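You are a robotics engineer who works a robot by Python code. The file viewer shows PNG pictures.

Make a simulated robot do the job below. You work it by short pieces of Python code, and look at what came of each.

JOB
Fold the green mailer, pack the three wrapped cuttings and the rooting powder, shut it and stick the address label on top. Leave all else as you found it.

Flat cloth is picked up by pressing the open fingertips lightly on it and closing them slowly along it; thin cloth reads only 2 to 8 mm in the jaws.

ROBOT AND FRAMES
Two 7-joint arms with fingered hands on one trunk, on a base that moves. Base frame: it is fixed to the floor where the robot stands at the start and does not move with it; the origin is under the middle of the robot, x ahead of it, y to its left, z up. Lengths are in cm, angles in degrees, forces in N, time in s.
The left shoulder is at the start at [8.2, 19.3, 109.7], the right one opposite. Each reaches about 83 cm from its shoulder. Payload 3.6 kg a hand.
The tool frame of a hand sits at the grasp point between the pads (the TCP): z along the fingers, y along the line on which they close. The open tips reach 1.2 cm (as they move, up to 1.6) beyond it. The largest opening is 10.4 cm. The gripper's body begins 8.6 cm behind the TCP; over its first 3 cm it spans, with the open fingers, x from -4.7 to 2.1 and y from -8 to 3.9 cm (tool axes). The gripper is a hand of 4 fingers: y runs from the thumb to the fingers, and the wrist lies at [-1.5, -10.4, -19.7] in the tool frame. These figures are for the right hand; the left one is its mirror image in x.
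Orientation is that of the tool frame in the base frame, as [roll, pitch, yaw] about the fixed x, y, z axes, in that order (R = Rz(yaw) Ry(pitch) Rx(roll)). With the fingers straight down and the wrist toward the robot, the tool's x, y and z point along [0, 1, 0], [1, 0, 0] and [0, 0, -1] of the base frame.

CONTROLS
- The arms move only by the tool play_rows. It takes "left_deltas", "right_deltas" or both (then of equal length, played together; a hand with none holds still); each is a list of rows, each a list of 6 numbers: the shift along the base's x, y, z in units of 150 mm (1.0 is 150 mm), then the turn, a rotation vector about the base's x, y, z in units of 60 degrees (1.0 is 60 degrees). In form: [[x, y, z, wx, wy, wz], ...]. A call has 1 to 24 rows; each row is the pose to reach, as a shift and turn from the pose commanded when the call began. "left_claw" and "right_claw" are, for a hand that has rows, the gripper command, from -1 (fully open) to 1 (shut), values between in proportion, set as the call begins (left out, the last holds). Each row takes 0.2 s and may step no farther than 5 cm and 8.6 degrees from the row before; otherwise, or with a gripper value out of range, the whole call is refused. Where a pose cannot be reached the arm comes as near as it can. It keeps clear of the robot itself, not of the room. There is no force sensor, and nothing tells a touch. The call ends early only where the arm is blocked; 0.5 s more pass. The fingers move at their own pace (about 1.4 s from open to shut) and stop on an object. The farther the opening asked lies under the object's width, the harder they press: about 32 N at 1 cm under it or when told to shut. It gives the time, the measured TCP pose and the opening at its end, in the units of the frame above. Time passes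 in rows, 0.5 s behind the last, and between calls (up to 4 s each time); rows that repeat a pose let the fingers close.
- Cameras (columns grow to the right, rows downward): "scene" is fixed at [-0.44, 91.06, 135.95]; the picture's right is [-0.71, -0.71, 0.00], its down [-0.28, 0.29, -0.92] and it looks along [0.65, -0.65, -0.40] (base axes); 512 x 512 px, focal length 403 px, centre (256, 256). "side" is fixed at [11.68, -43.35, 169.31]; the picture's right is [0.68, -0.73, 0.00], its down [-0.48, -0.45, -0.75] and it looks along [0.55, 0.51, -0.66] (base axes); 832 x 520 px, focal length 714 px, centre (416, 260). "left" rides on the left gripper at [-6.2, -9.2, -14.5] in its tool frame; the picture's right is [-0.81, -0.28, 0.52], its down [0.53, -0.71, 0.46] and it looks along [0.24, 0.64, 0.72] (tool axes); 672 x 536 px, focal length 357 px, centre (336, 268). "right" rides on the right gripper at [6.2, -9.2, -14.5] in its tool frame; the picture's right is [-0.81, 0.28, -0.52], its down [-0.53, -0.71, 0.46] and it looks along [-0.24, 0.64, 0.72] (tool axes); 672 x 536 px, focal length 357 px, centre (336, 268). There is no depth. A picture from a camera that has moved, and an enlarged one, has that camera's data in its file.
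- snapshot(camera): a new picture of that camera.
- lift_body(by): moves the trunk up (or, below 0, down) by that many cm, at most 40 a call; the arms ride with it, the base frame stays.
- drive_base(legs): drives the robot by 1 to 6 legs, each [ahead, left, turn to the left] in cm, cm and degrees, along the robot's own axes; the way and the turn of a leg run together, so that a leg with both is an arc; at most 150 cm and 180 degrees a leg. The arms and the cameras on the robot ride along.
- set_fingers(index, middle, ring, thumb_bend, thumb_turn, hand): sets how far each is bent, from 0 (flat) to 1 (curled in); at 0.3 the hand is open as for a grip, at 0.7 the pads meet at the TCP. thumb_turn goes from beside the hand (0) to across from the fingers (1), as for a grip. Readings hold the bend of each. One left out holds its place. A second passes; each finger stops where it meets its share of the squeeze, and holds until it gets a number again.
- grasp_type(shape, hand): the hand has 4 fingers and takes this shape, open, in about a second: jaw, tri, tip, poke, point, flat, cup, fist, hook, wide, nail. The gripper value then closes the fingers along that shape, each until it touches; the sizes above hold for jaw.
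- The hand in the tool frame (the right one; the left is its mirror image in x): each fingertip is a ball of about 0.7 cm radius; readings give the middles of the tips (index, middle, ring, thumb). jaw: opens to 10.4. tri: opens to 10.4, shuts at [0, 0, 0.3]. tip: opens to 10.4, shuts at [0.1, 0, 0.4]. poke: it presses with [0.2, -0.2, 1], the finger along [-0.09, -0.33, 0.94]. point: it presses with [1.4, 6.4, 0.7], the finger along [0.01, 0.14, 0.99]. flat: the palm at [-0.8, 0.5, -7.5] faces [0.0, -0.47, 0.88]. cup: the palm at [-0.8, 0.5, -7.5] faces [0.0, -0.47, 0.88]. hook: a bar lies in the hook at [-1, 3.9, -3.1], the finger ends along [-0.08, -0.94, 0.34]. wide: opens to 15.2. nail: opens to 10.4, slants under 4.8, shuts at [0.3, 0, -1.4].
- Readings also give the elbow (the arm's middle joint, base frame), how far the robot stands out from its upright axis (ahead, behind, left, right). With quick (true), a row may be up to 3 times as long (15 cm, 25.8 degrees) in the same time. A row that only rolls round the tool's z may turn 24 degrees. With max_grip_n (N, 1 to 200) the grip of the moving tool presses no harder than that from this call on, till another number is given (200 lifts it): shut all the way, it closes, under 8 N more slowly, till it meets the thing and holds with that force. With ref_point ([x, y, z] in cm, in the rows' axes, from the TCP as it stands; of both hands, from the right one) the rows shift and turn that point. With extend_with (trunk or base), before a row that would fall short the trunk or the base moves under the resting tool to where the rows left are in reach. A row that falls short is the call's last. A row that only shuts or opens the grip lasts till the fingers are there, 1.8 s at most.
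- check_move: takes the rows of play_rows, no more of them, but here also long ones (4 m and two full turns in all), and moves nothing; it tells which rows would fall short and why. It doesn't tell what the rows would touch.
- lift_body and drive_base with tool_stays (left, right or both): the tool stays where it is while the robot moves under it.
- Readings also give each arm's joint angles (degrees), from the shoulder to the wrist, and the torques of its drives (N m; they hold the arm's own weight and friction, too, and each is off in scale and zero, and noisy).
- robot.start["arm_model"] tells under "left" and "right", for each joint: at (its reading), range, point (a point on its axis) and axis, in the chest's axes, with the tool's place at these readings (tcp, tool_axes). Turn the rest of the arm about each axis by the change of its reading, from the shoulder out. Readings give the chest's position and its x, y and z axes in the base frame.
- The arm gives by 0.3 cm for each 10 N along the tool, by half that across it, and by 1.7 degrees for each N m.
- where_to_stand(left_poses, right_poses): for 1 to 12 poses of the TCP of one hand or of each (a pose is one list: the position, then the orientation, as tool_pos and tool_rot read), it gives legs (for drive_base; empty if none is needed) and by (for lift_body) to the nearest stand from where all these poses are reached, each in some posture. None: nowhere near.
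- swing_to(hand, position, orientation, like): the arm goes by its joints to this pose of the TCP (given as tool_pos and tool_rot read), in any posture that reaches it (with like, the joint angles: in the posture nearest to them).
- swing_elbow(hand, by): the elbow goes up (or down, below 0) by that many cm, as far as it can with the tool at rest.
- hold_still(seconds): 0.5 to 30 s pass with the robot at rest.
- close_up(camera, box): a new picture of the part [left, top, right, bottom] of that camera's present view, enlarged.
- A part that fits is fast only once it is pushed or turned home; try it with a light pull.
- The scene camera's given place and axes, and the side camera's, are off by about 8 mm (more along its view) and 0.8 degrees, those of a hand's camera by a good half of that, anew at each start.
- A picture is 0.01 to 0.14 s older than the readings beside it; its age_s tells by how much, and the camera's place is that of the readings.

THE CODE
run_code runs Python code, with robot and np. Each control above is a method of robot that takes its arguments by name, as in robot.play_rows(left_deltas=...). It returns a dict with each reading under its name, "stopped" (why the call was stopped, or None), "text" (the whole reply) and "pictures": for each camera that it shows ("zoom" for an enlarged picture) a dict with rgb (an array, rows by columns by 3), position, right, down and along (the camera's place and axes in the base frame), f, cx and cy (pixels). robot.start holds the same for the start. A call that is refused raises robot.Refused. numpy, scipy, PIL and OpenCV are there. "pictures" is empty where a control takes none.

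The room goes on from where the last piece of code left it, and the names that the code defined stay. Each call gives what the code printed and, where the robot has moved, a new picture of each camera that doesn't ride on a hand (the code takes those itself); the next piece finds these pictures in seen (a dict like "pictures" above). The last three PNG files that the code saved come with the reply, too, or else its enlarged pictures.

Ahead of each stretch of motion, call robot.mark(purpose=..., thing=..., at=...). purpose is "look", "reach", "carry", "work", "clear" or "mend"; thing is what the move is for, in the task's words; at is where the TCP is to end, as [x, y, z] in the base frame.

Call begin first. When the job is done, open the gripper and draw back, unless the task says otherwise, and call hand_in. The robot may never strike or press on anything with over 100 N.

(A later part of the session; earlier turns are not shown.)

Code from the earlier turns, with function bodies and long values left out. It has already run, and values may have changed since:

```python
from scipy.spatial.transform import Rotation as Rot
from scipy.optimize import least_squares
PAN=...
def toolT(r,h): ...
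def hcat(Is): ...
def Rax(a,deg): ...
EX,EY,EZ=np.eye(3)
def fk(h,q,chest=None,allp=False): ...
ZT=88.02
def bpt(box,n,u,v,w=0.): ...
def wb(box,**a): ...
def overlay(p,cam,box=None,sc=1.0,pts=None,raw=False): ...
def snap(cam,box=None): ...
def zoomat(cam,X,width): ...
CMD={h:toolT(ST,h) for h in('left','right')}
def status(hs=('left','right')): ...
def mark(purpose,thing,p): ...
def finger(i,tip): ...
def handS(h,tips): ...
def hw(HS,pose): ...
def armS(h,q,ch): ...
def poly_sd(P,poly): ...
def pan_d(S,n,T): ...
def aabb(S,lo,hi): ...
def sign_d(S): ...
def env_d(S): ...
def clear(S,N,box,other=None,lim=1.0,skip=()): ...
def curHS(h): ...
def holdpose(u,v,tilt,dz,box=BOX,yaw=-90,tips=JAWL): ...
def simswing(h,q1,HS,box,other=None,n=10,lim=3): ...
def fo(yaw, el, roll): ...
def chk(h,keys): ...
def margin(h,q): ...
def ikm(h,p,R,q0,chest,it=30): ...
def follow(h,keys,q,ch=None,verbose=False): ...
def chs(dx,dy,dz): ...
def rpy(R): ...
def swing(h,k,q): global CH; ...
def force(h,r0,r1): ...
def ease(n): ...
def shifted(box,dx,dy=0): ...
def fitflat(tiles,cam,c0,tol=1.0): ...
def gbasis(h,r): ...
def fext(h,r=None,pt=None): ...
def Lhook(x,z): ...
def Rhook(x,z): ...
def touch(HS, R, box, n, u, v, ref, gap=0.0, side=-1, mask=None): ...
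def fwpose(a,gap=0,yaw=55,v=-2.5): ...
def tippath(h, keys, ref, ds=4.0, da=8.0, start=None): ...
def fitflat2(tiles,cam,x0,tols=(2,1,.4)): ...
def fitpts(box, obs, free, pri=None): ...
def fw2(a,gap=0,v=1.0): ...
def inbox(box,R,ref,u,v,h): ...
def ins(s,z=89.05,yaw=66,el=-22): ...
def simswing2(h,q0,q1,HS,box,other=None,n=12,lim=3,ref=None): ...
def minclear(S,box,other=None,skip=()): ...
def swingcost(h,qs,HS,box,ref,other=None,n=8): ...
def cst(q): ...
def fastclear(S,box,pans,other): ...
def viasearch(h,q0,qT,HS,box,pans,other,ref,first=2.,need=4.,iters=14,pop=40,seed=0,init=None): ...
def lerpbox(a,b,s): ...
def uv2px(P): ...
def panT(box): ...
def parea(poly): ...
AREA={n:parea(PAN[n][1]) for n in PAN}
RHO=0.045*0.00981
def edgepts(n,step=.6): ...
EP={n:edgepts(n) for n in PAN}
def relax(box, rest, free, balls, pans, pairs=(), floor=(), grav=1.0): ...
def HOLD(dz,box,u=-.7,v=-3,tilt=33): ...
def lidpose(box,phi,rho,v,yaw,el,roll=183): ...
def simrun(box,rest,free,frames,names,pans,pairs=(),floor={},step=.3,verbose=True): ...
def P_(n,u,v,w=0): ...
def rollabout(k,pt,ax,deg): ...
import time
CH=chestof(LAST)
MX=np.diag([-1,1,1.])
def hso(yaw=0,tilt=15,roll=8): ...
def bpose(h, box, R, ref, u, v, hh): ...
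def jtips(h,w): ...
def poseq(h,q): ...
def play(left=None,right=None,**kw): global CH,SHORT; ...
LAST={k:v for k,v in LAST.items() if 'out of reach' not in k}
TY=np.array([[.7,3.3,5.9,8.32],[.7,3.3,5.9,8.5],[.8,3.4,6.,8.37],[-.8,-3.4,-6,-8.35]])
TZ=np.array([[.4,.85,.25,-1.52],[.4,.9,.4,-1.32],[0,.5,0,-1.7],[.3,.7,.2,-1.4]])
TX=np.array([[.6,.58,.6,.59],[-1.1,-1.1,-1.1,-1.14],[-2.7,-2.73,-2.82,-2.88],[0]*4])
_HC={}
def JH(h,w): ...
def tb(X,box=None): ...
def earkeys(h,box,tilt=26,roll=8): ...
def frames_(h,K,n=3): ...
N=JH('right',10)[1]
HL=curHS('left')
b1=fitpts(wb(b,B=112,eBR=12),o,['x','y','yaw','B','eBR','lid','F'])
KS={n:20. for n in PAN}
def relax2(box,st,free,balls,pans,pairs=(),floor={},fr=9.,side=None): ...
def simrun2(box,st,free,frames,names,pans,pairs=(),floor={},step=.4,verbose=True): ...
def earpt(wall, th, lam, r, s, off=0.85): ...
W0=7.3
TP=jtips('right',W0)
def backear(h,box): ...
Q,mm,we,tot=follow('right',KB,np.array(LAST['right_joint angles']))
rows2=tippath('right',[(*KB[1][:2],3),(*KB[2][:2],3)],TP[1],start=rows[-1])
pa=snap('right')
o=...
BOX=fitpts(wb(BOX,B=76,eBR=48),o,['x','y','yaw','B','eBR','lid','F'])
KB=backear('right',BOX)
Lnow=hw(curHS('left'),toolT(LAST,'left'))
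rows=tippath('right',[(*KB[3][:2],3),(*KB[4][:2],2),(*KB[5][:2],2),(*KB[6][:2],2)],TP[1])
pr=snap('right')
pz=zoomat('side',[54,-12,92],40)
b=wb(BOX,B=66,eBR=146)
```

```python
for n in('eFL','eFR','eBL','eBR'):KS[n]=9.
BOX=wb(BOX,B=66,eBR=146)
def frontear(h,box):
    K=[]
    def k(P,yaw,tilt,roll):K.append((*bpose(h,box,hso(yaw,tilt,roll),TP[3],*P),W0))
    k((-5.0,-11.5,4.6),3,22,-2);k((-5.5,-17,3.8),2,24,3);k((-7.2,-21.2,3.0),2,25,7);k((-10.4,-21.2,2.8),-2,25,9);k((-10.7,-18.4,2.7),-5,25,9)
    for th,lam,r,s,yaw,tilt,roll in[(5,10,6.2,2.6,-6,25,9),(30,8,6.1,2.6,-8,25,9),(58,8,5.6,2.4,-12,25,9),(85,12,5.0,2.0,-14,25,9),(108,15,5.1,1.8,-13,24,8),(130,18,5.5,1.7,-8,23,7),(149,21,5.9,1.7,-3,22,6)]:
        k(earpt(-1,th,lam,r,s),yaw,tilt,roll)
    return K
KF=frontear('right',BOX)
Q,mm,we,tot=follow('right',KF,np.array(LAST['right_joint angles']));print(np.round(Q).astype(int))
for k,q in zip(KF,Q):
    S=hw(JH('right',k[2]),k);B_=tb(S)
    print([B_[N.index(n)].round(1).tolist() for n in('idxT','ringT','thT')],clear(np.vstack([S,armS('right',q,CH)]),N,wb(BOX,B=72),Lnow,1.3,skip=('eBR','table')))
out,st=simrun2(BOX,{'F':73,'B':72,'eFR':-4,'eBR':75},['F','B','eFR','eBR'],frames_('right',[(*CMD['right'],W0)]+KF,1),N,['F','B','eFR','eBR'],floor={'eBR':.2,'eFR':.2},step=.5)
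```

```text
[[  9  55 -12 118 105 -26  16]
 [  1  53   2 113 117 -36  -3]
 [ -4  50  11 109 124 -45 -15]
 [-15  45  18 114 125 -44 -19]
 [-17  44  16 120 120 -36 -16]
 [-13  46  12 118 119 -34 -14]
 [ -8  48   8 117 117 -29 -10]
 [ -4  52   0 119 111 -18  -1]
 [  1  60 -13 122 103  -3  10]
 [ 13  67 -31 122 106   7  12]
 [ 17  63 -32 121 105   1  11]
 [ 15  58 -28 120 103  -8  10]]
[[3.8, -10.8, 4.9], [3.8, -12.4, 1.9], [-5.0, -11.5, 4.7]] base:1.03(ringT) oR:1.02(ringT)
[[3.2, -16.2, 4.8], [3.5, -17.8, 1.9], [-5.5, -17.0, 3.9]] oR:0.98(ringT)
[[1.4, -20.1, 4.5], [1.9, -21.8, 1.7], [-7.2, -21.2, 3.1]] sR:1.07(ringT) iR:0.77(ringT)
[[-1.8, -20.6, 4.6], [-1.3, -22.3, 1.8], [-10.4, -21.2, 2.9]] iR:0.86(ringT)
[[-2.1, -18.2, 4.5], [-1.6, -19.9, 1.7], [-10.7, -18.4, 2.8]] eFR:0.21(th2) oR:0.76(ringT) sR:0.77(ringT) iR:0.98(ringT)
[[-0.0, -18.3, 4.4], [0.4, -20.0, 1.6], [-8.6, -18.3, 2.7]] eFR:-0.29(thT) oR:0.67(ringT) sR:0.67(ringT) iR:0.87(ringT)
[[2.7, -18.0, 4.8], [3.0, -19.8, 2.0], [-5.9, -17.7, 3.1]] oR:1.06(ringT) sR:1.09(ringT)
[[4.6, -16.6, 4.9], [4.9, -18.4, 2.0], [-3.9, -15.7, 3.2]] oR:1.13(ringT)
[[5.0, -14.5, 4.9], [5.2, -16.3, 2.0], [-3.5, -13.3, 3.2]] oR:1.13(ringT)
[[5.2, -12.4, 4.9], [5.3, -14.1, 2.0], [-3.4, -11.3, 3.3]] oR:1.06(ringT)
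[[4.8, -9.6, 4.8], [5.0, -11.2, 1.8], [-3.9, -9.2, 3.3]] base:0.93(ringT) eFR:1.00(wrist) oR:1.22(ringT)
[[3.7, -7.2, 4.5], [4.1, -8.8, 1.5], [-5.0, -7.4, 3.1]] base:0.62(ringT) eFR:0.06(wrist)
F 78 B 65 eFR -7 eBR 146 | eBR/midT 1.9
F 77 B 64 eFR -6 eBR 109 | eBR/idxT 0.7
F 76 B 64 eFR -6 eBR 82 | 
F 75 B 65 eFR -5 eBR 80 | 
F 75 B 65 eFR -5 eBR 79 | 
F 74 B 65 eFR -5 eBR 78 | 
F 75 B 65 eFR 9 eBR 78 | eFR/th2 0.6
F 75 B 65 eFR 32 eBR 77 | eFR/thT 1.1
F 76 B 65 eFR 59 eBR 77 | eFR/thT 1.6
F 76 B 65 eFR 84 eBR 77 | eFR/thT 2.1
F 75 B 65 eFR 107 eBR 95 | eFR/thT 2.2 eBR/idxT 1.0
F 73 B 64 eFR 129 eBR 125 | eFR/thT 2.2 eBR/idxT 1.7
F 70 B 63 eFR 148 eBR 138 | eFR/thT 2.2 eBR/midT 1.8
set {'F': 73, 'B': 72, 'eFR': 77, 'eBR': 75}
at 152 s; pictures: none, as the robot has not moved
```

```python
def frontear(h,box):
    K=[]
    def k(P,yaw,tilt,roll):K.append((*bpose(h,box,hso(yaw,tilt,roll),TP[3],*P),W0))
    k((-5.0,-11.5,4.6),4,22,-2);k((-5.5,-17,3.8),3,24,3);k((-7.2,-21.2,3.0),3,25,7);k((-10.5,-21.2,2.8),2,25,9);k((-10.9,-18.4,2.7),0,25,9)
    for th,lam,r,s,yaw,tilt,roll in[(5,10,6.2,2.6,-1,25,9),(30,10,6.1,2.6,-2,25,9),(58,11,5.5,2.4,-3,25,9),(85,13,4.8,2.0,-2,25,9),(108,15,4.9,1.8,0,24,8),(130,17,5.4,1.7,3,23,7),(150,20,5.9,1.7,6,22,6)]:
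        k(earpt(-1,th,lam,r,s),yaw,tilt,roll)
    return K
KF=frontear('right',BOX)
Q,mm,we,tot=follow('right',KF,np.array(LAST['right_joint angles']));print(np.round(Q).astype(int)[:,[1,3,5]].T)
out,st=simrun2(wb(BOX,eBR=78,B=66),{'F':73,'B':72,'eFR':-4,'eBR':75},['F','B','eFR','eBR'],frames_('right',KF[4:],1),N,['F','B','eFR','eBR'],floor={'eBR':.2,'eFR':.2},step=.5)
for k in KF[-2:]:print(clear(hw(JH('right',k[2]),k),N,out[-1],Lnow,2.5))
rows=tippath('right',[(*k[:2],n) for k,n in zip(KF[:7],(2,2,2,1,1,2,2))],TP[3]);print(chk('right',rows))
mark('reach','front right ear of the green mailer',KF[4][0])
r=play(right=rows);status(('right',));print(fext('right')[0],fext('left')[0])
pr=snap('right');pz=zoomat('side',[52,-12,92],40);pl=snap('left')
b=wb(BOX,B=66,eBR=78,eFR=30)
hcat([overlay(pr,'right',b,1.3),overlay(pl,'left',b,1.3)]).save('a.png');overlay(pz,'side',b,1.6).save('b.png')
```

```text
[[ 55  53  50  47  46  47  49  50  51  50  49  48]
 [118 112 108 112 117 115 113 114 115 115 114 115]
 [-28 -37 -46 -47 -41 -39 -36 -31 -27 -27 -27 -28]]
F 78 B 66 eFR -7 eBR 78 | 
F 78 B 66 eFR 9 eBR 77 | eFR/th2 0.6
F 78 B 66 eFR 30 eBR 77 | eFR/thT 1.1
F 78 B 66 eFR 58 eBR 77 | eFR/thT 1.7
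F 78 B 66 eFR 84 eBR 92 | eFR/thT 2.2 eBR/idxT 0.9
F 77 B 65 eFR 107 eBR 118 | eFR/thT 2.3 eBR/idxT 1.7
F 73 B 64 eFR 129 eBR 140 | eFR/thT 2.2 eBR/midT 0.4 eBR/ringT 2.5
F 71 B 61 eFR 149 eBR 145 | eFR/thT 2.2 eBR/midT 1.8
set {'F': 73, 'B': 72, 'eFR': 77, 'eBR': 75}
table:1.03(ringT) base:0.83(ringT) B:2.14(ring2) eFR:1.84(thT) eBR:0.31(ringT) oR:1.53(ring2)
table:0.74(ringT) base:0.54(ringT) eFR:-0.04(thT) eBR:-0.04(midT) oR:1.93(ring1) other:1.75(idxT)
every row is in reach
right pos [ 48.68 -22.55  92.08] dev [ 0.13 -0.03  0.  ] rot dev [-0.26  0.08  0.24] w 7.38 
   q [ -2.   46.7   6.8 113.  116.3 -38.1 -10.2] tau [ 2.92  8.14  8.17  4.06  0.54  0.44 -0.1 ] elb [9.36, -45.54, 101.98] 
   tips [[52.89, -21.69, 93.08], [53.16, -22.59, 91.52], [53.41, -23.55, 90.33], [44.09, -22.36, 91.33]]
t 157.1 chest [13.89, -2.99, 122.86]
[2.85 6.57 0.13] [-3.45  1.08 21.97]
at 157 s; pictures: scene, side, a.png, b.png
```

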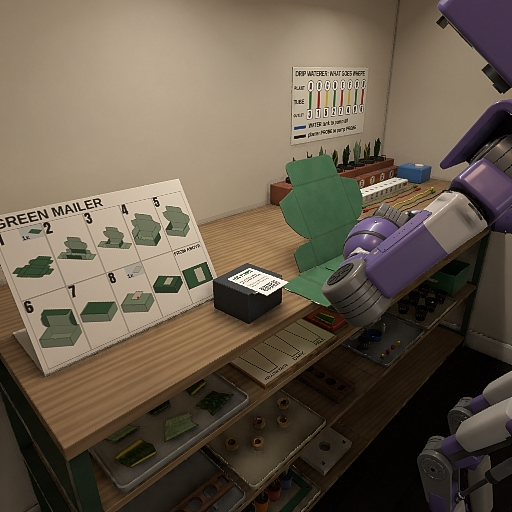

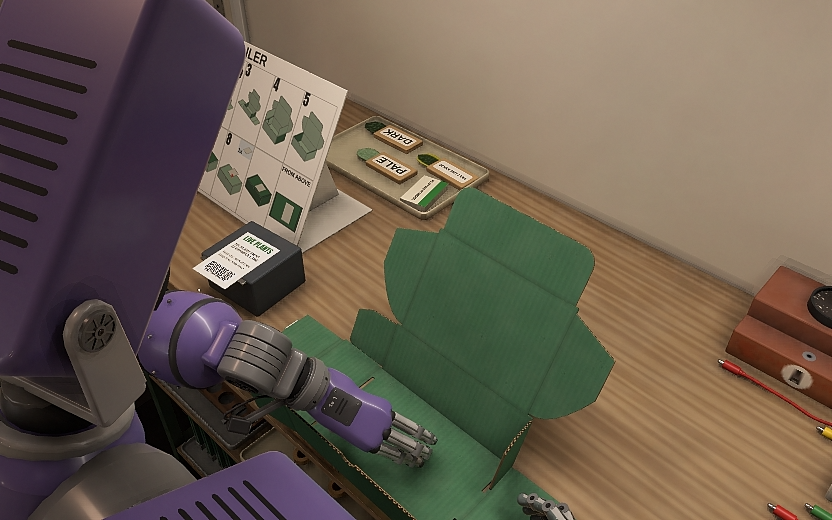

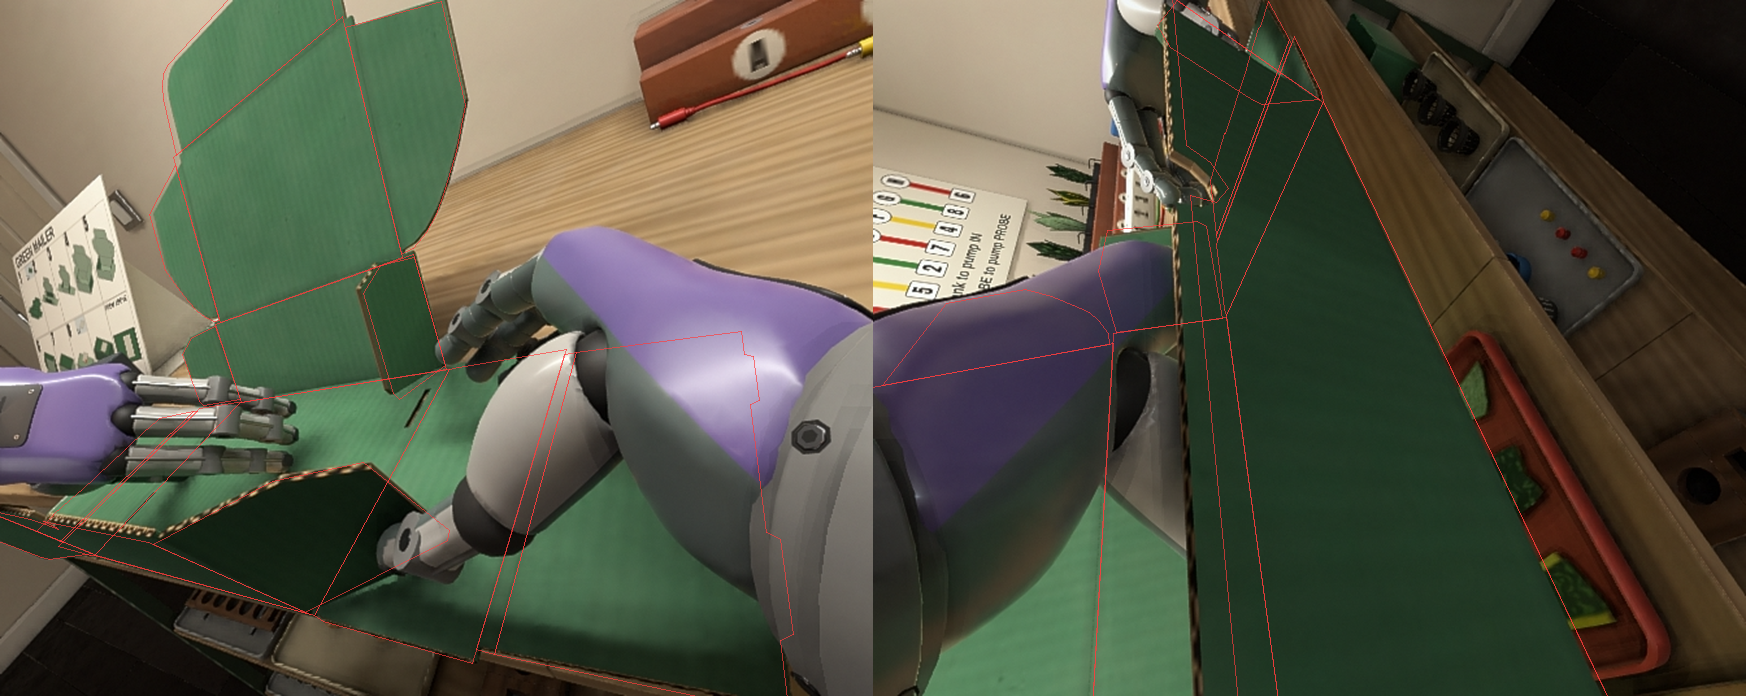

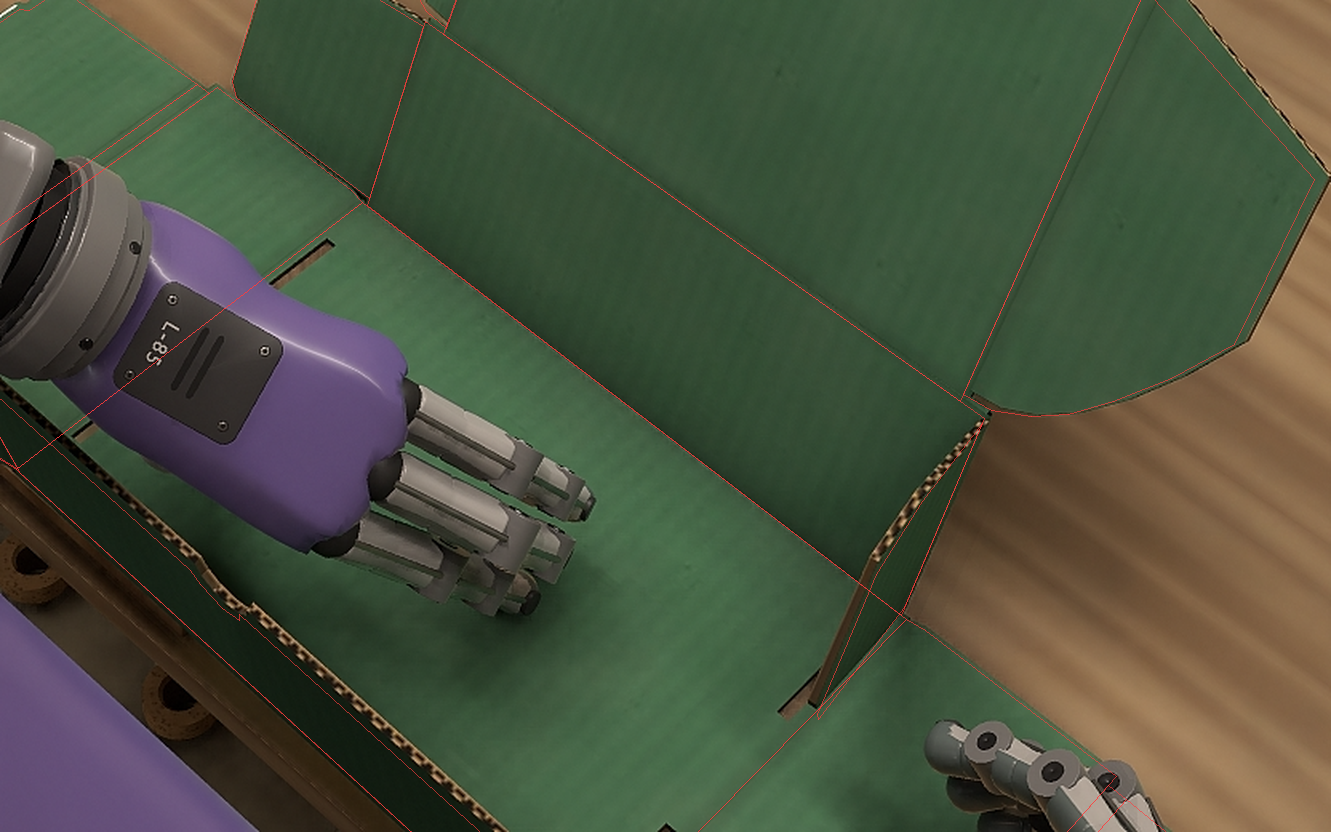

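```python
rows=tippath('right',[(*k[:2],2) for k in KF[7:]],TP[3]);print(chk('right',rows))
mark('work','front right ear of the green mailer',KF[-1][0])
r=play(right=rows);status(('right',));print(fext('right')[0],fext('left')[0])
pr=snap('right');pz=zoomat('side',[52,-12,92],40);pl=snap('left')
b=wb(BOX,B=63,F=72,eBR=145,eFR=149)
hcat([overlay(pr,'right',b,1.3),overlay(pl,'left',b,1.3)]).save('a.png');overlay(pz,'side',b,1.6).save('b.png')
```

```text
every row is in reach
right pos [ 49.84 -11.69  91.74] dev [ 0.02 -0.03 -0.  ] rot dev [ 0.09 -0.05  0.02] w 7.39 
   q [ 14.6  45.1 -16.1 114.4 103.6 -31.5   3.7] tau [ 4.83  6.83  5.7   4.55  0.41  0.29 -0.11] elb [15.29, -43.64, 99.63] 
   tips [[54.1, -10.55, 92.56], [54.26, -11.18, 90.98], [54.56, -12.04, 89.73], [45.38, -12.09, 91.16]]
t 161.9 chest [13.88, -2.96, 122.97]
[0.69 2.18 3.06] [-3.62  0.77 22.2 ]
at 162 s; pictures: scene, side, a.png, b.png
```

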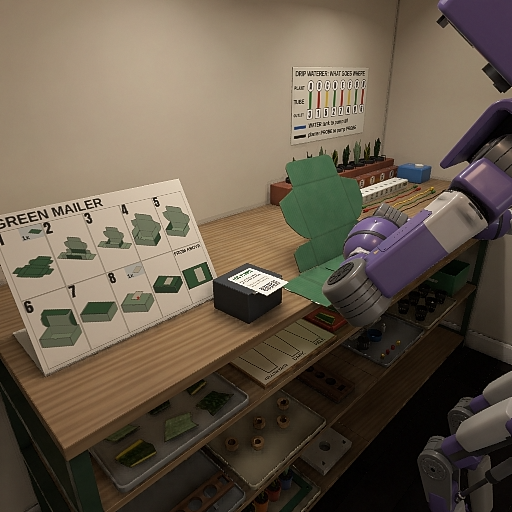

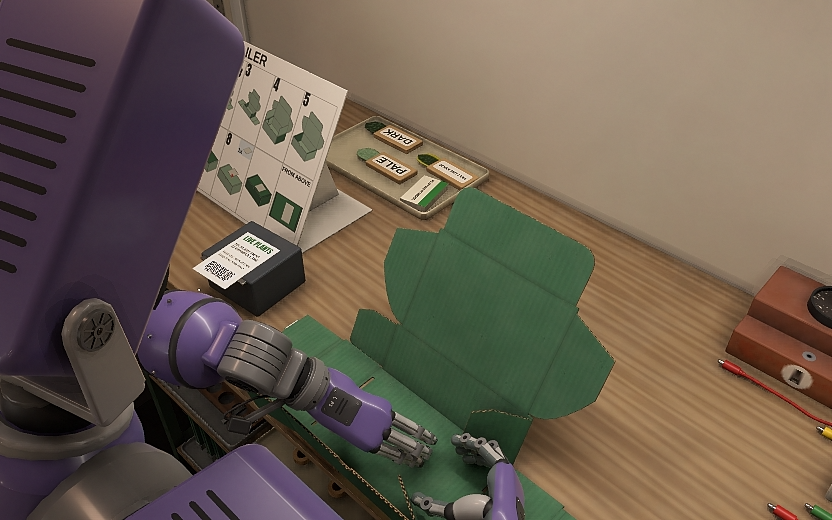

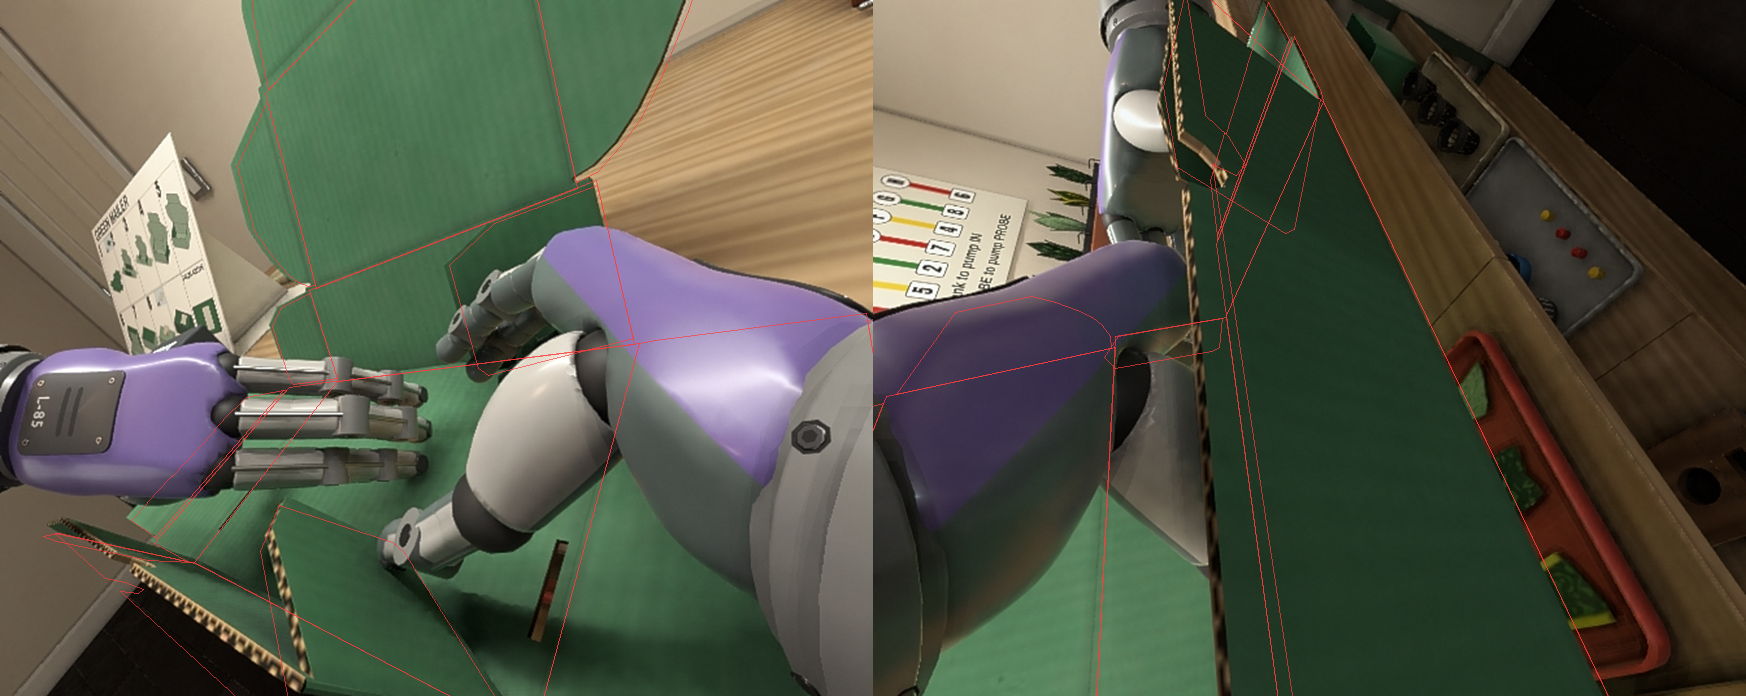

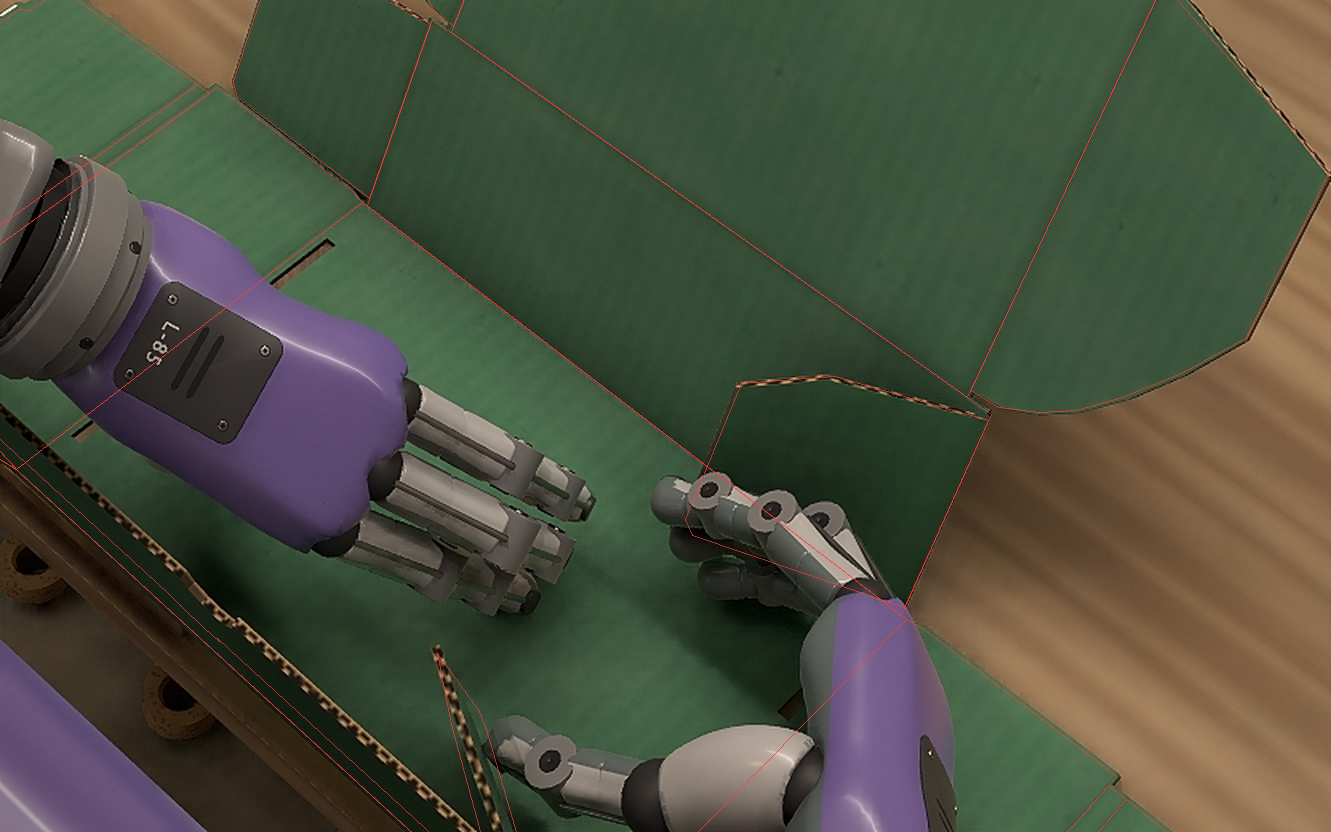

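```python
def rollsim(B0_,F0_,ke,e0=80,restB=71):
    for n in('eFL','eFR','eBL','eBR'):KS[n]=ke
    b=wb(BOX,B=B0_,F=F0_,eBR=e0,eFR=e0+3,oR=60,sR=5,iR=5);st={'F':73,'B':restB,'eFR':78,'eBR':75};out=[]
    far=np.array([[0,0,500,1.]])
    seq=[(o,10,10) for o in np.arange(62,90,3)]+[(90,a/2,a/2) for a in np.arange(20,150,3)]
    for o_,s_,i_ in seq:
        b=wb(b,oR=o_,sR=s_,iR=i_)
        b,_=relax2(b,st,['F','B','eFR','eBR'],far,[],pairs=[(e,p) for e in('eBR','eFR') for p in('oR','sR','iR')])
        if o_==90 and int(s_*2)%15==5:out.append('%d: B%.0f e%.0f F%.0f e%.0f'%(s_*2,b['a']['B'],b['a']['eBR'],b['a']['F'],b['a']['eFR']))
    print(B0_,ke,' | '.join(out))
t0=time.time()
for B0_,ke in((64,9),(64,6),(72,6)):rollsim(B0_,76,ke)
print(time.time()-t0)
```

```text
64 9 20: B64 e92 F75 e91 | 35: B64 e94 F75 e91 | 50: B64 e96 F75 e92 | 65: B65 e101 F75 e93 | 80: B74 e99 F76 e94 | 95: B78 e94 F78 e94 | 110: B79 e94 F79 e94 | 125: B81 e94 F81 e94 | 140: B82 e94 F82 e94
64 6 20: B64 e92 F75 e91 | 35: B64 e94 F75 e91 | 50: B64 e97 F75 e92 | 65: B65 e101 F75 e93 | 80: B69 e108 F76 e94 | 95: B76 e95 F78 e94 | 110: B78 e95 F79 e94 | 125: B81 e94 F81 e94 | 140: B82 e94 F82 e94
72 6 20: B70 e91 F75 e91 | 35: B69 e93 F75 e91 | 50: B69 e95 F75 e92 | 65: B69 e98 F75 e93 | 80: B73 e102 F76 e94 | 95: B78 e94 F78 e94 | 110: B79 e94 F79 e94 | 125: B81 e94 F81 e94 | 140: B82 e94 F82 e94
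19.442237377166748
at 162 s; pictures: none, as the robot has not moved
```

```python
for n in('eFL','eFR','eBL','eBR'):KS[n]=7.
for n in('oL','oR','sL','sR','iL','iR'):KS[n]=13.
BOX=wb(BOX,B=63.5,F=75,eBR=145,eFR=151)
def tipsY(h,yf,yt):
    y=np.array([yf,yf,yf+.05,yt]);T=np.array([[np.polyval(np.polyfit(TY[i],TX[i],3),y[i]),y[i],np.polyval(np.polyfit(TY[i],TZ[i],3),y[i])] for i in range(4)])
    return T@MX if h=='left' else T
def HY(h,yf,yt):
    key=(h,round(yf,1),round(yt,1))
    if key not in _HC:_HC[key]=handS(h,tipsY(h,key[1],key[2]))
    return _HC[key]
def ki(P,yaw,tilt,roll,h='right',ref=None,box=None): return (*bpose(h,box or BOX,hso(yaw,tilt,roll),TP[0] if ref is None else ref,*P),W0)
KH=[ki((3.8,-10.5,4.8),6,22,5),ki((4.4,-14.3,5.0),8,20,4),ki((8,-14.8,5.2),14,18,3),ki((11.9,-13.8,5.2),18,18,3),ki((12.0,-10.0,5.2),18,18,3),ki((9.0,-10.0,5.2),18,18,3),ki((11.0,-10.4,5.2),18,18,3),ki((10.6,-15.5,5.4),14,18,3)]
Q,mm,we,tot=follow('right',KH,np.array(LAST['right_joint angles']));print(np.round(Q).astype(int))
for k,q in zip(KH,Q):
    S=hw(JH('right',k[2]),k);B_=tb(S)
    print([B_[N.index(n)].round(1).tolist() for n in('idxT','ringT','thT')],clear(np.vstack([S,armS('right',q,CH)]),N,wb(BOX,eBR=80,eFR=85),Lnow,1.3))
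out,st=simrun2(BOX,{'F':73,'B':72,'eFR':78,'eBR':75},['F','B','eFR','eBR'],frames_('right',[(*CMD['right'],W0)]+KH,1),N,['F','B','eFR','eBR','lid','fR'],floor={'eBR':.2,'eFR':.2},step=.5)
```

```text
[[ 11  48  -8 112 112 -37  -2]
 [ 11  48  -3 105 121 -46  -7]
 [ 26  46 -10  91 123 -57  -9]
 [ 40  42 -17  79 122 -65 -10]
 [ 40  40 -20  83 119 -60  -7]
 [ 34  43 -17  90 119 -57  -6]
 [ 38  41 -19  85 119 -59  -7]
 [ 33  45 -13  85 123 -60  -9]]
[[3.8, -10.5, 4.9], [4.3, -12.0, 1.9], [-4.8, -12.0, 3.7]] table:1.22(ringT) base:1.02(ringT) eFR:-0.46(thT) eBR:-0.84(mid2) oR:1.05(ringT)
[[4.4, -14.3, 5.1], [4.9, -15.7, 2.1], [-4.1, -16.0, 4.0]] eBR:0.50(idxT) oR:1.17(ringT)
[[8.0, -14.8, 5.3], [8.6, -16.0, 2.2], [-0.4, -17.3, 4.3]] 
[[11.9, -13.8, 5.3], [12.5, -15.0, 2.2], [3.7, -16.9, 4.3]] 
[[12.0, -10.0, 5.3], [12.6, -11.2, 2.2], [3.8, -13.1, 4.3]] B:0.35(idx2) eBR:-0.72(thT) lid:0.60(idx2) fR:0.56(idx1)
[[9.0, -10.0, 5.3], [9.6, -11.2, 2.2], [0.8, -13.1, 4.3]] B:-0.72(mids2) eBR:-0.59(idxs1)
[[11.0, -10.4, 5.3], [11.6, -11.6, 2.2], [2.8, -13.5, 4.3]] B:-0.53(idx2) eBR:-0.48(thT) lid:0.57(idx2) fR:0.47(idx2)
[[10.6, -15.5, 5.5], [11.2, -16.7, 2.4], [2.2, -18.0, 4.5]] 
F 74 B 63 eFR 150 eBR 145 | eFR/thT 1.4 eBR/midT 1.2
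F 72 B 63 eFR 102 eBR 112 | eFR/thT 0.5 eBR/idxT 0.6
F 72 B 63 eFR 85 eBR 83 | 
F 72 B 64 eFR 83 eBR 80 | 
F 73 B 64 eFR 82 eBR 79 | 
F 73 B 64 eFR 81 eBR 87 | eBR/thT 0.5
F 73 B 86 eFR 80 eBR 88 | B/idxT 1.6 eBR/thT 0.2
F 73 B 76 eFR 80 eBR 84 | 
F 73 B 73 eFR 80 eBR 81 | 
set {'F': 73, 'B': 72, 'eFR': 78, 'eBR': 75}
at 162 s; pictures: none, as the robot has not moved
```

```python
RS0=np.diag([-1,-1,1.])
def sideR(al,tau): return Rax(EX,-al)@Rax(EY,tau)@RS0
YF,YT=7.3,-1.5;TS=tipsY('right',YF,YT)
def slerp(A,B,s): return Rot.from_rotvec(Rot.from_matrix(B@A.T).as_rotvec()*s).as_matrix()@A
def sidekeys(h,box,TS=TS):
    Ra,Rb=hso(-35,0,15),sideR(118,33);K=[]
    def k(P,R):K.append(bpose(h,box,R,TS[0],*P))
    k((-9.8,-27.2,-1.6),Ra);k((-5.7,-25.6,-1.4),Ra)
    for P,s in[((-5.7,-25.6,2),.1),((-5.4,-24.9,5),.25),((-4.6,-23.3,8),.45),((-3.2,-20.8,10.6),.7),((-2,-17.3,12.6),.9),((-1.3,-13.3,13.3),1)]:k(P,slerp(Ra,Rb,s))
    k((-1.3,-10.2,12.7),sideR(121,31));k((-1.3,-7.9,11.2),sideR(132,28));k((-1.3,-6.7,9.2),sideR(143,26));k((-1.3,-6.6,7.6),sideR(150,25))
    return K
KSd=sidekeys('right',BOX);HS_=HY('right',YF,YT)
Q,mm,we,tot=follow('right',[KH[-1][:2]]+KSd,np.array(LAST['right_joint angles']));print(np.round(Q).astype(int),we)
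b0=wb(BOX,B=73,F=73,eBR=80,eFR=82)
for k,q in zip(KSd,Q[1:]):
    S=hw(HS_,k);B_=tb(S)
    print([B_[N.index(n)].round(1).tolist() for n in('idxT','ringT','thT')],fk('right',q,CH,True)[2][5].round(0),clear(np.vstack([S,armS('right',q,CH)]),N,b0,Lnow,1.5,skip=('oR','sR','iR')))
PAIRS=[(e,p) for e in('eBR','eFR') for p in('oR','sR','iR')]
t0=time.time()
out,st=simrun2(b0,{'F':73,'B':72,'eFR':78,'eBR':75},['F','B','eFR','eBR','oR','sR','iR'],[hw(HS_,k) for k in KSd],N,['oR','sR','iR'],pairs=PAIRS,floor={'oR':.05,'iR':.05},step=.45);print(time.time()-t0)
```

```text
[[  33   44  -12   85  122  -60   -9]
 [ -20    2   26   95  146  -62  -56]
 [ -16    2   23   96  143  -56  -55]
 [ -15    4   25   99  142  -59  -59]
 [ -12    6   27   98  141  -65  -67]
 [  -6    9   28   97  138  -72  -77]
 [   3   14   28   96  133  -78  -89]
 [   9   17   25   99  126  -79  -97]
 [  11   17   21  103  121  -77 -100]
 [  12   16   18  107  116  -75  -98]
 [  12   21   14  112  107  -72  -92]
 [  14   26   10  117   98  -71  -86]
 [  15   29    8  119   92  -71  -82]] 0.04094960105506287
[[-9.8, -27.2, -1.5], [-9.1, -27.9, -4.8], [-16.0, -21.5, -4.4]] [ 16. -37.  80.] 
[[-5.7, -25.6, -1.3], [-5.0, -26.3, -4.6], [-11.9, -19.9, -4.2]] [ 20. -36.  80.] table:1.50(ringT)
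[[-5.7, -25.6, 2.1], [-4.7, -26.6, -1.0], [-11.7, -20.5, -2.1]] [ 21. -37.  82.] table:1.12(ringT)
[[-5.4, -24.9, 5.1], [-3.8, -26.4, 2.4], [-10.8, -21.0, -0.8]] [ 23. -39.  83.] 
[[-4.6, -23.3, 8.1], [-2.4, -25.2, 6.2], [-8.7, -21.2, 0.5]] [ 27. -42.  84.] 
[[-3.2, -20.8, 10.7], [-0.5, -22.9, 10.1], [-5.1, -21.4, 2.0]] [ 33. -44.  87.] 
[[-2.0, -17.3, 12.7], [0.8, -19.3, 13.2], [-1.9, -20.0, 4.2]] [ 38. -44.  91.] 
[[-1.3, -13.3, 13.4], [1.5, -15.1, 14.4], [-0.2, -16.9, 5.4]] [ 40. -41.  94.] 
[[-1.3, -10.2, 12.8], [1.6, -11.8, 13.8], [-0.2, -14.2, 4.9]] [ 41. -39.  95.] eFR:1.01(thT) eBR:1.30(thT)
[[-1.3, -7.9, 11.3], [1.7, -9.2, 12.5], [-0.3, -13.3, 4.3]] [ 42. -37.  98.] eFR:0.35(ths2) eBR:0.96(thT)
[[-1.3, -6.7, 9.3], [1.7, -7.7, 10.7], [-0.3, -13.3, 3.4]] [ 42. -36. 101.] eFR:0.17(ths2) eBR:0.73(thT)
[[-1.3, -6.6, 7.7], [1.8, -7.4, 9.1], [-0.3, -13.9, 2.7]] [ 43. -35. 103.] eFR:0.36(thT) eBR:0.79(thT)
F 73 B 73 eFR 82 eBR 80 oR -0 sR -0 iR -0 | 
F 73 B 71 eFR 81 eBR 79 oR -0 sR 0 iR 0 | 
F 73 B 70 eFR 80 eBR 78 oR 11 sR 2 iR 2 | iR/idxT 0.4
F 73 B 69 eFR 80 eBR 77 oR 21 sR 5 iR 4 | iR/idxT 0.6
F 73 B 68 eFR 79 eBR 77 oR 32 sR 10 iR 8 | iR/idxT 0.7
F 73 B 68 eFR 79 eBR 76 oR 42 sR 16 iR 14 | iR/idxT 0.9
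F 73 B 67 eFR 79 eBR 76 oR 55 sR 21 iR 18 | iR/idxT 1.1
F 73 B 66 eFR 81 eBR 79 oR 65 sR 29 iR 25 | iR/idxT 1.3
F 72 B 66 eFR 85 eBR 84 oR 77 sR 31 iR 29 | oR/thT 1.6 iR/idxT 0.8
F 73 B 66 eFR 90 eBR 96 oR 87 sR 35 iR 34 | oR/thT 1.8 iR/idxT 2.2
F 77 B 77 eFR 89 eBR 89 oR 86 sR 44 iR 48 | iR/idxT 2.3
F 79 B 78 eFR 89 eBR 89 oR 87 sR 51 iR 57 | iR/idxT 2.4
set {'F': 73, 'B': 72, 'eFR': 78, 'eBR': 75, 'oR': 32, 'sR': 7, 'iR': 11}
43.469672203063965
at 162 s; pictures: none, as the robot has not moved
```

```python
def sidekeys(h,box,TS=TS):
    Ra,Rb=hso(-30,16,18),sideR(118,33);K=[]
    def k(P,R,i=0):K.append(bpose(h,box,R,TS[i],*P))
    k((-9.6,-27.2,-1.9),Ra);k((-5.6,-25.6,-1.7),Ra)
    for P,s in[((-5.6,-25.6,2),.1),((-5.3,-24.9,5),.25),((-4.5,-23.3,8),.45),((-3.2,-20.8,10.6),.7),((-2,-17.3,12.6),.9),((-1.3,-13.3,13.3),1)]:k(P,slerp(Ra,Rb,s))
    k((-.2,-14.3,5.0),sideR(120,31),3);k((-.2,-13.2,4.5),sideR(130,28),3);k((-.2,-13.15,3.8),sideR(142,25),3);k((-.2,-13.15,3.2),sideR(153,22),3)
    return K
KSd=sidekeys('right',BOX)
Q,mm,we,tot=follow('right',[KH[-1][:2]]+KSd,np.array(LAST['right_joint angles']));print(np.round(Q).astype(int)[[1,3,6,9,12]],we)
for k,q in zip(KSd,Q[1:]):
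    S=hw(HS_,k);B_=tb(S)
    print([B_[N.index(n)].round(1).tolist() for n in('idxT','ringT','thT')],clear(np.vstack([S,armS('right',q,CH)]),N,b0,Lnow,1.5,skip=('oR','sR','iR')))
fr_=[hw(HS_,k) for k in KSd[7:]]+[hw(HY('right',y,YT),KSd[-1]) for y in(6,4.5,3,2,1.3,.9)]
out2,st2=simrun2(out[7],{'F':73,'B':72,'eFR':78,'eBR':75,'oR':17},['F','B','eFR','eBR','oR','sR','iR'],fr_,N,['oR','sR','iR'],pairs=PAIRS,floor={},step=.45)
for b_,f_ in zip(out2[3:],fr_[3:]):print(clear(Lnow,HL[1],b_,f_,2.5,skip=('base','table','F','oL','eFL')),tb(bpt(b_,'iR',0,-28.55)).round(2),tb(f_[[N.index('idxT'),N.index('ringT')]]).round(1).tolist())
```

```text
[[-25   9  27 103 137 -54 -56]
 [-20  11  26 107 134 -52 -57]
 [  0  17  28 100 131 -74 -88]
 [ 11  18  17 106 119 -74 -99]
 [ 18  34   3 120  91 -69 -76]] 0.04094960105506287
[[-9.6, -27.2, -1.8], [-9.2, -28.7, -4.9], [-16.6, -23.0, -5.3]] 
[[-5.6, -25.6, -1.6], [-5.2, -27.1, -4.7], [-12.6, -21.4, -5.1]] 
[[-5.6, -25.6, 2.1], [-4.8, -27.3, -0.8], [-12.3, -22.0, -2.5]] table:1.23(ringT)
[[-5.3, -24.9, 5.1], [-3.9, -26.9, 2.7], [-11.3, -22.4, -1.0]] 
[[-4.5, -23.3, 8.1], [-2.4, -25.5, 6.4], [-9.0, -22.5, 0.5]] 
[[-3.2, -20.8, 10.7], [-0.6, -23.0, 10.2], [-5.3, -22.1, 2.2]] 
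[[-2.0, -17.3, 12.7], [0.8, -19.3, 13.2], [-2.0, -20.2, 4.3]] 
[[-1.3, -13.3, 13.4], [1.5, -15.1, 14.4], [-0.2, -16.9, 5.4]] 
[[-1.3, -10.4, 13.0], [1.6, -12.1, 14.0], [-0.2, -14.3, 5.1]] eFR:1.13(thT) eBR:1.36(thT)
[[-1.2, -8.1, 11.8], [1.7, -9.4, 13.0], [-0.2, -13.2, 4.6]] eFR:0.39(ths2) eBR:0.99(thT)
[[-1.2, -6.7, 9.9], [1.9, -7.6, 11.2], [-0.2, -13.2, 3.9]] eFR:0.22(ths2) eBR:0.79(thT)
[[-1.2, -5.7, 8.0], [2.0, -6.3, 9.3], [-0.2, -13.2, 3.3]] eFR:0.08(ths2) eBR:0.61(thT) other:1.44(idxT)
F 73 B 66 eFR 81 eBR 79 oR 65 sR 29 iR 25 | iR/idxT 1.0
F 72 B 66 eFR 85 eBR 84 oR 76 sR 30 iR 28 | oR/thT 1.6 iR/idxT 0.7
F 73 B 66 eFR 91 eBR 96 oR 88 sR 32 iR 30 | oR/thT 2.0 iR/idxT 1.8
F 76 B 75 eFR 92 eBR 97 oR 89 sR 41 iR 43 | oR/thT 0.8 iR/idxT 2.3
F 78 B 78 eFR 91 eBR 91 oR 88 sR 47 iR 55 | oR/thT 1.6 iR/idxT 2.0
F 79 B 79 eFR 90 eBR 90 oR 88 sR 53 iR 63 | oR/thT 2.8 iR/idxT 2.3
F 80 B 80 eFR 89 eBR 89 oR 87 sR 60 iR 72 | oR/thT 3.7 iR/idxT 2.7
F 82 B 81 eFR 89 eBR 89 oR 87 sR 68 iR 81 | oR/thT 3.5 iR/idx2 1.6 iR/idxT 2.2
F 84 B 83 eFR 89 eBR 89 oR 87 sR 78 iR 87 | oR/thT 3.6 sR/idx1 4.6 iR/idx1 9.5 iR/idx2 5.1 iR/ringT 3.5
F 85 B 85 eFR 89 eBR 89 oR 88 sR 99 iR 83 | oR/thT 2.5 sR/idx1 22.4 sR/idxs1 3.9 iR/idx1 22.3 iR/idx2 1.5 iR/idxs1 12.6 iR/idxs1 3.5 iR/ringT 5.4
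F 87 B 87 eFR 89 eBR 89 oR 82 sR 102 iR 73 | oR/thT 18.0 iR/idx2 2.2 iR/midT 2.7 iR/ringT 12.1
set {'F': 73, 'B': 72, 'eFR': 78, 'eBR': 75, 'oR': 34, 'sR': 48, 'iR': 32}
iR:1.87(mids0) [[ 0.   -4.3   9.44]] [[-1.2, -6.7, 9.9], [1.9, -7.6, 11.2]]
iR:0.69(mid1) other:1.44(mid1) [[-0.   -4.4   6.98]] [[-1.2, -5.7, 8.0], [2.0, -6.3, 9.3]]
iR:0.68(mid1) other:1.48(mid1) [[-0.   -4.94  5.23]] [[-0.9, -6.5, 6.7], [2.2, -7.1, 8.1]]
iR:1.56(mid2) other:2.46(mid1) [[-0.   -6.03  3.39]] [[-0.7, -7.6, 5.6], [2.4, -8.2, 7.0]]
 [[-0.   -7.73  1.72]] [[-0.6, -8.9, 4.8], [2.3, -9.6, 6.3]]
 [[-0.   -9.56  0.71]] [[-0.6, -9.8, 4.5], [2.3, -10.5, 5.9]]
 [[  0.   -11.82   0.09]] [[-0.7, -10.5, 4.3], [2.2, -11.2, 5.7]]
 [[ -0.   -10.93   0.24]] [[-0.8, -10.9, 4.2], [2.1, -11.6, 5.7]]
at 162 s; pictures: none, as the robot has not moved
```

```python
YF,YT=5.3,-1.5;TS=tipsY('right',YF,YT);HS_=HY('right',YF,YT)
def sidekeys(h,box,TS):
    Ra,Rb=hso(-30,14,15),sideR(116,33);K=[]
    def k(P,R,i=0):K.append(bpose(h,box,R,TS[i],*P))
    k((-9.6,-26.6,-1.9),Ra);k((-5.6,-25.0,-1.7),Ra)
    for P,s in[((-5.6,-25.0,2),.1),((-5.3,-24.2,5),.25),((-4.5,-22.5,7.8),.45),((-3.2,-20,10.1),.7),((-2,-16.8,11.7),.9),((-1.3,-13.4,12.2),1)]:k(P,slerp(Ra,Rb,s))
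    k((-.2,-14.2,5.7),sideR(119,31),3);k((-.2,-13.2,5.3),sideR(129,28),3);k((-.2,-13.15,4.7),sideR(141,25),3);k((-.2,-13.15,4.0),sideR(153,22),3);k((-.2,-13.15,3.5),sideR(166,20),3)
    return K
KSd=sidekeys('right',BOX,TS)
kh=HOLD(-1.0,BOX,u=-.5,v=5.5);Lnew=hw(HL,HOLD(0,BOX,u=-.5,v=5.5))
Q,mm,we,tot=follow('left',[kh],np.array(LAST['left_joint angles']),verbose=True);print(clear(np.vstack([Lnew,armS('left',Q[0],CH)]),N,b0,None,3))
Q,mm,we,tot=follow('right',[KH[-1][:2]]+KSd,np.array(LAST['right_joint angles']));print(np.round(Q).astype(int)[[1,3,6,9,13]],we)
for k,q in zip(KSd,Q[1:]):
    S=hw(HS_,k);B_=tb(S)
    print([B_[N.index(n)].round(1).tolist() for n in('idxT','ringT','thT')],clear(np.vstack([S,armS('right',q,CH)]),N,b0,Lnew,1.5,skip=('oR','sR','iR')))
fr_=[hw(HS_,k) for k in KSd]+[hw(HY('right',y,YT),KSd[-1]) for y in(4,2.7,1.7,1.1,.8)]
out2,st2=simrun2(b0,{'F':73,'B':72,'eFR':78,'eBR':75},['F','B','eFR','eBR','oR','sR','iR'],fr_,N,['oR','sR','iR'],pairs=PAIRS,floor={'oR':.05,'iR':-.2},step=.5)
for b_,f_ in zip(out2[10:],fr_[10:]):print(clear(Lnew,HL[1],b_,f_,3.5,skip=('base','table','F','oL','eFL','sL')),tb(bpt(b_,'iR',0,-28.55)).round(2),tb(f_[[N.index('idxT'),N.index('ringT')]]).round(1).tolist())
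```

```text
[ 59.  50. -66. 131.  36. -48. -25.] e 0.0 elb [ 29.  39. 105.] wr [ 41.  12. 106.]
table:0.19(idxT) base:-0.01(idxT) F:2.14(th0) eFL:2.50(cam) oL:0.74(thT)
[[-24  11  27 104 137 -52 -51]
 [-20  13  26 108 135 -49 -52]
 [ -1  16  28 103 131 -72 -85]
 [ 11  17  17 107 119 -74 -98]
 [ 25  38  -5 125  78 -73 -63]] 0.04094960105506287
[[-9.6, -26.6, -1.8], [-9.3, -28.0, -4.9], [-15.5, -23.9, -4.1]] 
[[-5.6, -25.0, -1.6], [-5.3, -26.4, -4.7], [-11.5, -22.3, -3.9]] 
[[-5.6, -25.0, 2.1], [-4.9, -26.6, -0.8], [-11.2, -22.8, -1.1]] table:1.36(ringT)
[[-5.3, -24.2, 5.1], [-4.0, -26.1, 2.6], [-10.4, -22.8, 0.7]] 
[[-4.5, -22.5, 7.9], [-2.5, -24.7, 6.2], [-8.4, -22.4, 2.3]] 
[[-3.2, -20.0, 10.2], [-0.7, -22.2, 9.6], [-5.2, -21.5, 3.9]] 
[[-2.0, -16.8, 11.8], [0.7, -18.8, 12.3], [-2.4, -19.5, 5.6]] 
[[-1.3, -13.4, 12.3], [1.4, -15.2, 13.2], [-0.8, -16.7, 6.3]] 
[[-0.7, -10.6, 11.6], [2.1, -12.3, 12.6], [-0.2, -14.2, 5.8]] eFR:1.24(thT)
[[-0.7, -8.7, 10.5], [2.2, -10.1, 11.7], [-0.2, -13.2, 5.4]] eFR:0.57(ths2) eBR:1.22(thT)
[[-0.7, -7.7, 8.9], [2.2, -8.7, 10.2], [-0.2, -13.2, 4.8]] eFR:0.43(ths2) eBR:1.05(thT)
[[-0.7, -7.0, 7.0], [2.3, -7.6, 8.3], [-0.2, -13.2, 4.1]] eFR:0.22(th2) eBR:0.85(thT)
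[[-0.8, -6.5, 5.0], [2.4, -6.8, 6.4], [-0.2, -13.2, 3.6]] eFR:-0.09(th2) eBR:0.70(thT)
F 73 B 73 eFR 82 eBR 80 oR -0 sR -0 iR -0 | 
F 73 B 71 eFR 81 eBR 79 oR -0 sR -0 iR -0 | 
F 73 B 70 eFR 80 eBR 78 oR 12 sR 2 iR 2 | iR/idx2 0.4
F 73 B 69 eFR 80 eBR 77 oR 23 sR 5 iR 4 | iR/idxT 0.6
F 73 B 69 eFR 80 eBR 77 oR 35 sR 9 iR 7 | iR/idxT 0.8
F 73 B 68 eFR 79 eBR 76 oR 46 sR 14 iR 12 | iR/idxT 1.0
F 73 B 67 eFR 79 eBR 77 oR 60 sR 18 iR 15 | iR/idxT 1.2
F 72 B 67 eFR 84 eBR 83 oR 74 sR 22 iR 18 | iR/idxT 1.5
F 72 B 67 eFR 89 eBR 89 oR 86 sR 26 iR 23 | iR/idxT 2.1
F 75 B 68 eFR 91 eBR 100 oR 88 sR 36 iR 36 | oR/thT 1.2 iR/idxT 3.1
F 77 B 77 eFR 92 eBR 92 oR 89 sR 46 iR 49 | oR/thT 1.6 iR/idxT 3.0
F 79 B 79 eFR 91 eBR 91 oR 88 sR 54 iR 62 | oR/thT 2.5 iR/idxT 2.6
F 80 B 80 eFR 90 eBR 90 oR 88 sR 59 iR 71 | oR/thT 3.4 iR/idxT 2.1
F 81 B 81 eFR 89 eBR 89 oR 87 sR 64 iR 78 | oR/thT 4.0 iR/idxT 2.5
F 82 B 82 eFR 90 eBR 90 oR 88 sR 69 iR 85 | oR/thT 3.6 iR/idxT 3.0
F 83 B 83 eFR 90 eBR 90 oR 88 sR 75 iR 92 | oR/thT 2.9 iR/idxT 2.3 iR/midT 1.3
F 83 B 83 eFR 90 eBR 90 oR 88 sR 79 iR 97 | oR/thT 2.1 iR/midT 1.1 iR/ringT 4.9
F 83 B 83 eFR 90 eBR 90 oR 88 sR 81 iR 100 | oR/thT 1.4 iR/ringT 7.8
set {'F': 73, 'B': 72, 'eFR': 78, 'eBR': 75, 'oR': 34, 'sR': 28, 'iR': 42}
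iR:3.40(mid1) [[ 0.   -4.21  7.89]] [[-0.7, -7.7, 8.9], [2.2, -8.7, 10.2]]
iR:3.47(mid1) [[ 0.   -4.86  5.22]] [[-0.7, -7.0, 7.0], [2.3, -7.6, 8.3]]
 [[ 0.   -5.84  3.57]] [[-0.8, -6.5, 5.0], [2.4, -6.8, 6.4]]
 [[-0.  -6.9  2.4]] [[-0.6, -7.7, 4.4], [2.4, -8.0, 5.8]]
 [[-0.   -8.31  1.34]] [[-0.6, -8.9, 4.1], [2.3, -9.3, 5.5]]
 [[-0.   -9.77  0.66]] [[-0.7, -9.9, 4.0], [2.3, -10.3, 5.5]]
 [[  0.   -11.02   0.36]] [[-0.7, -10.6, 4.0], [2.2, -10.9, 5.5]]
 [[ -0.   -11.82   0.28]] [[-0.8, -10.9, 4.0], [2.2, -11.2, 5.5]]
at 162 s; pictures: none, as the robot has not moved
```

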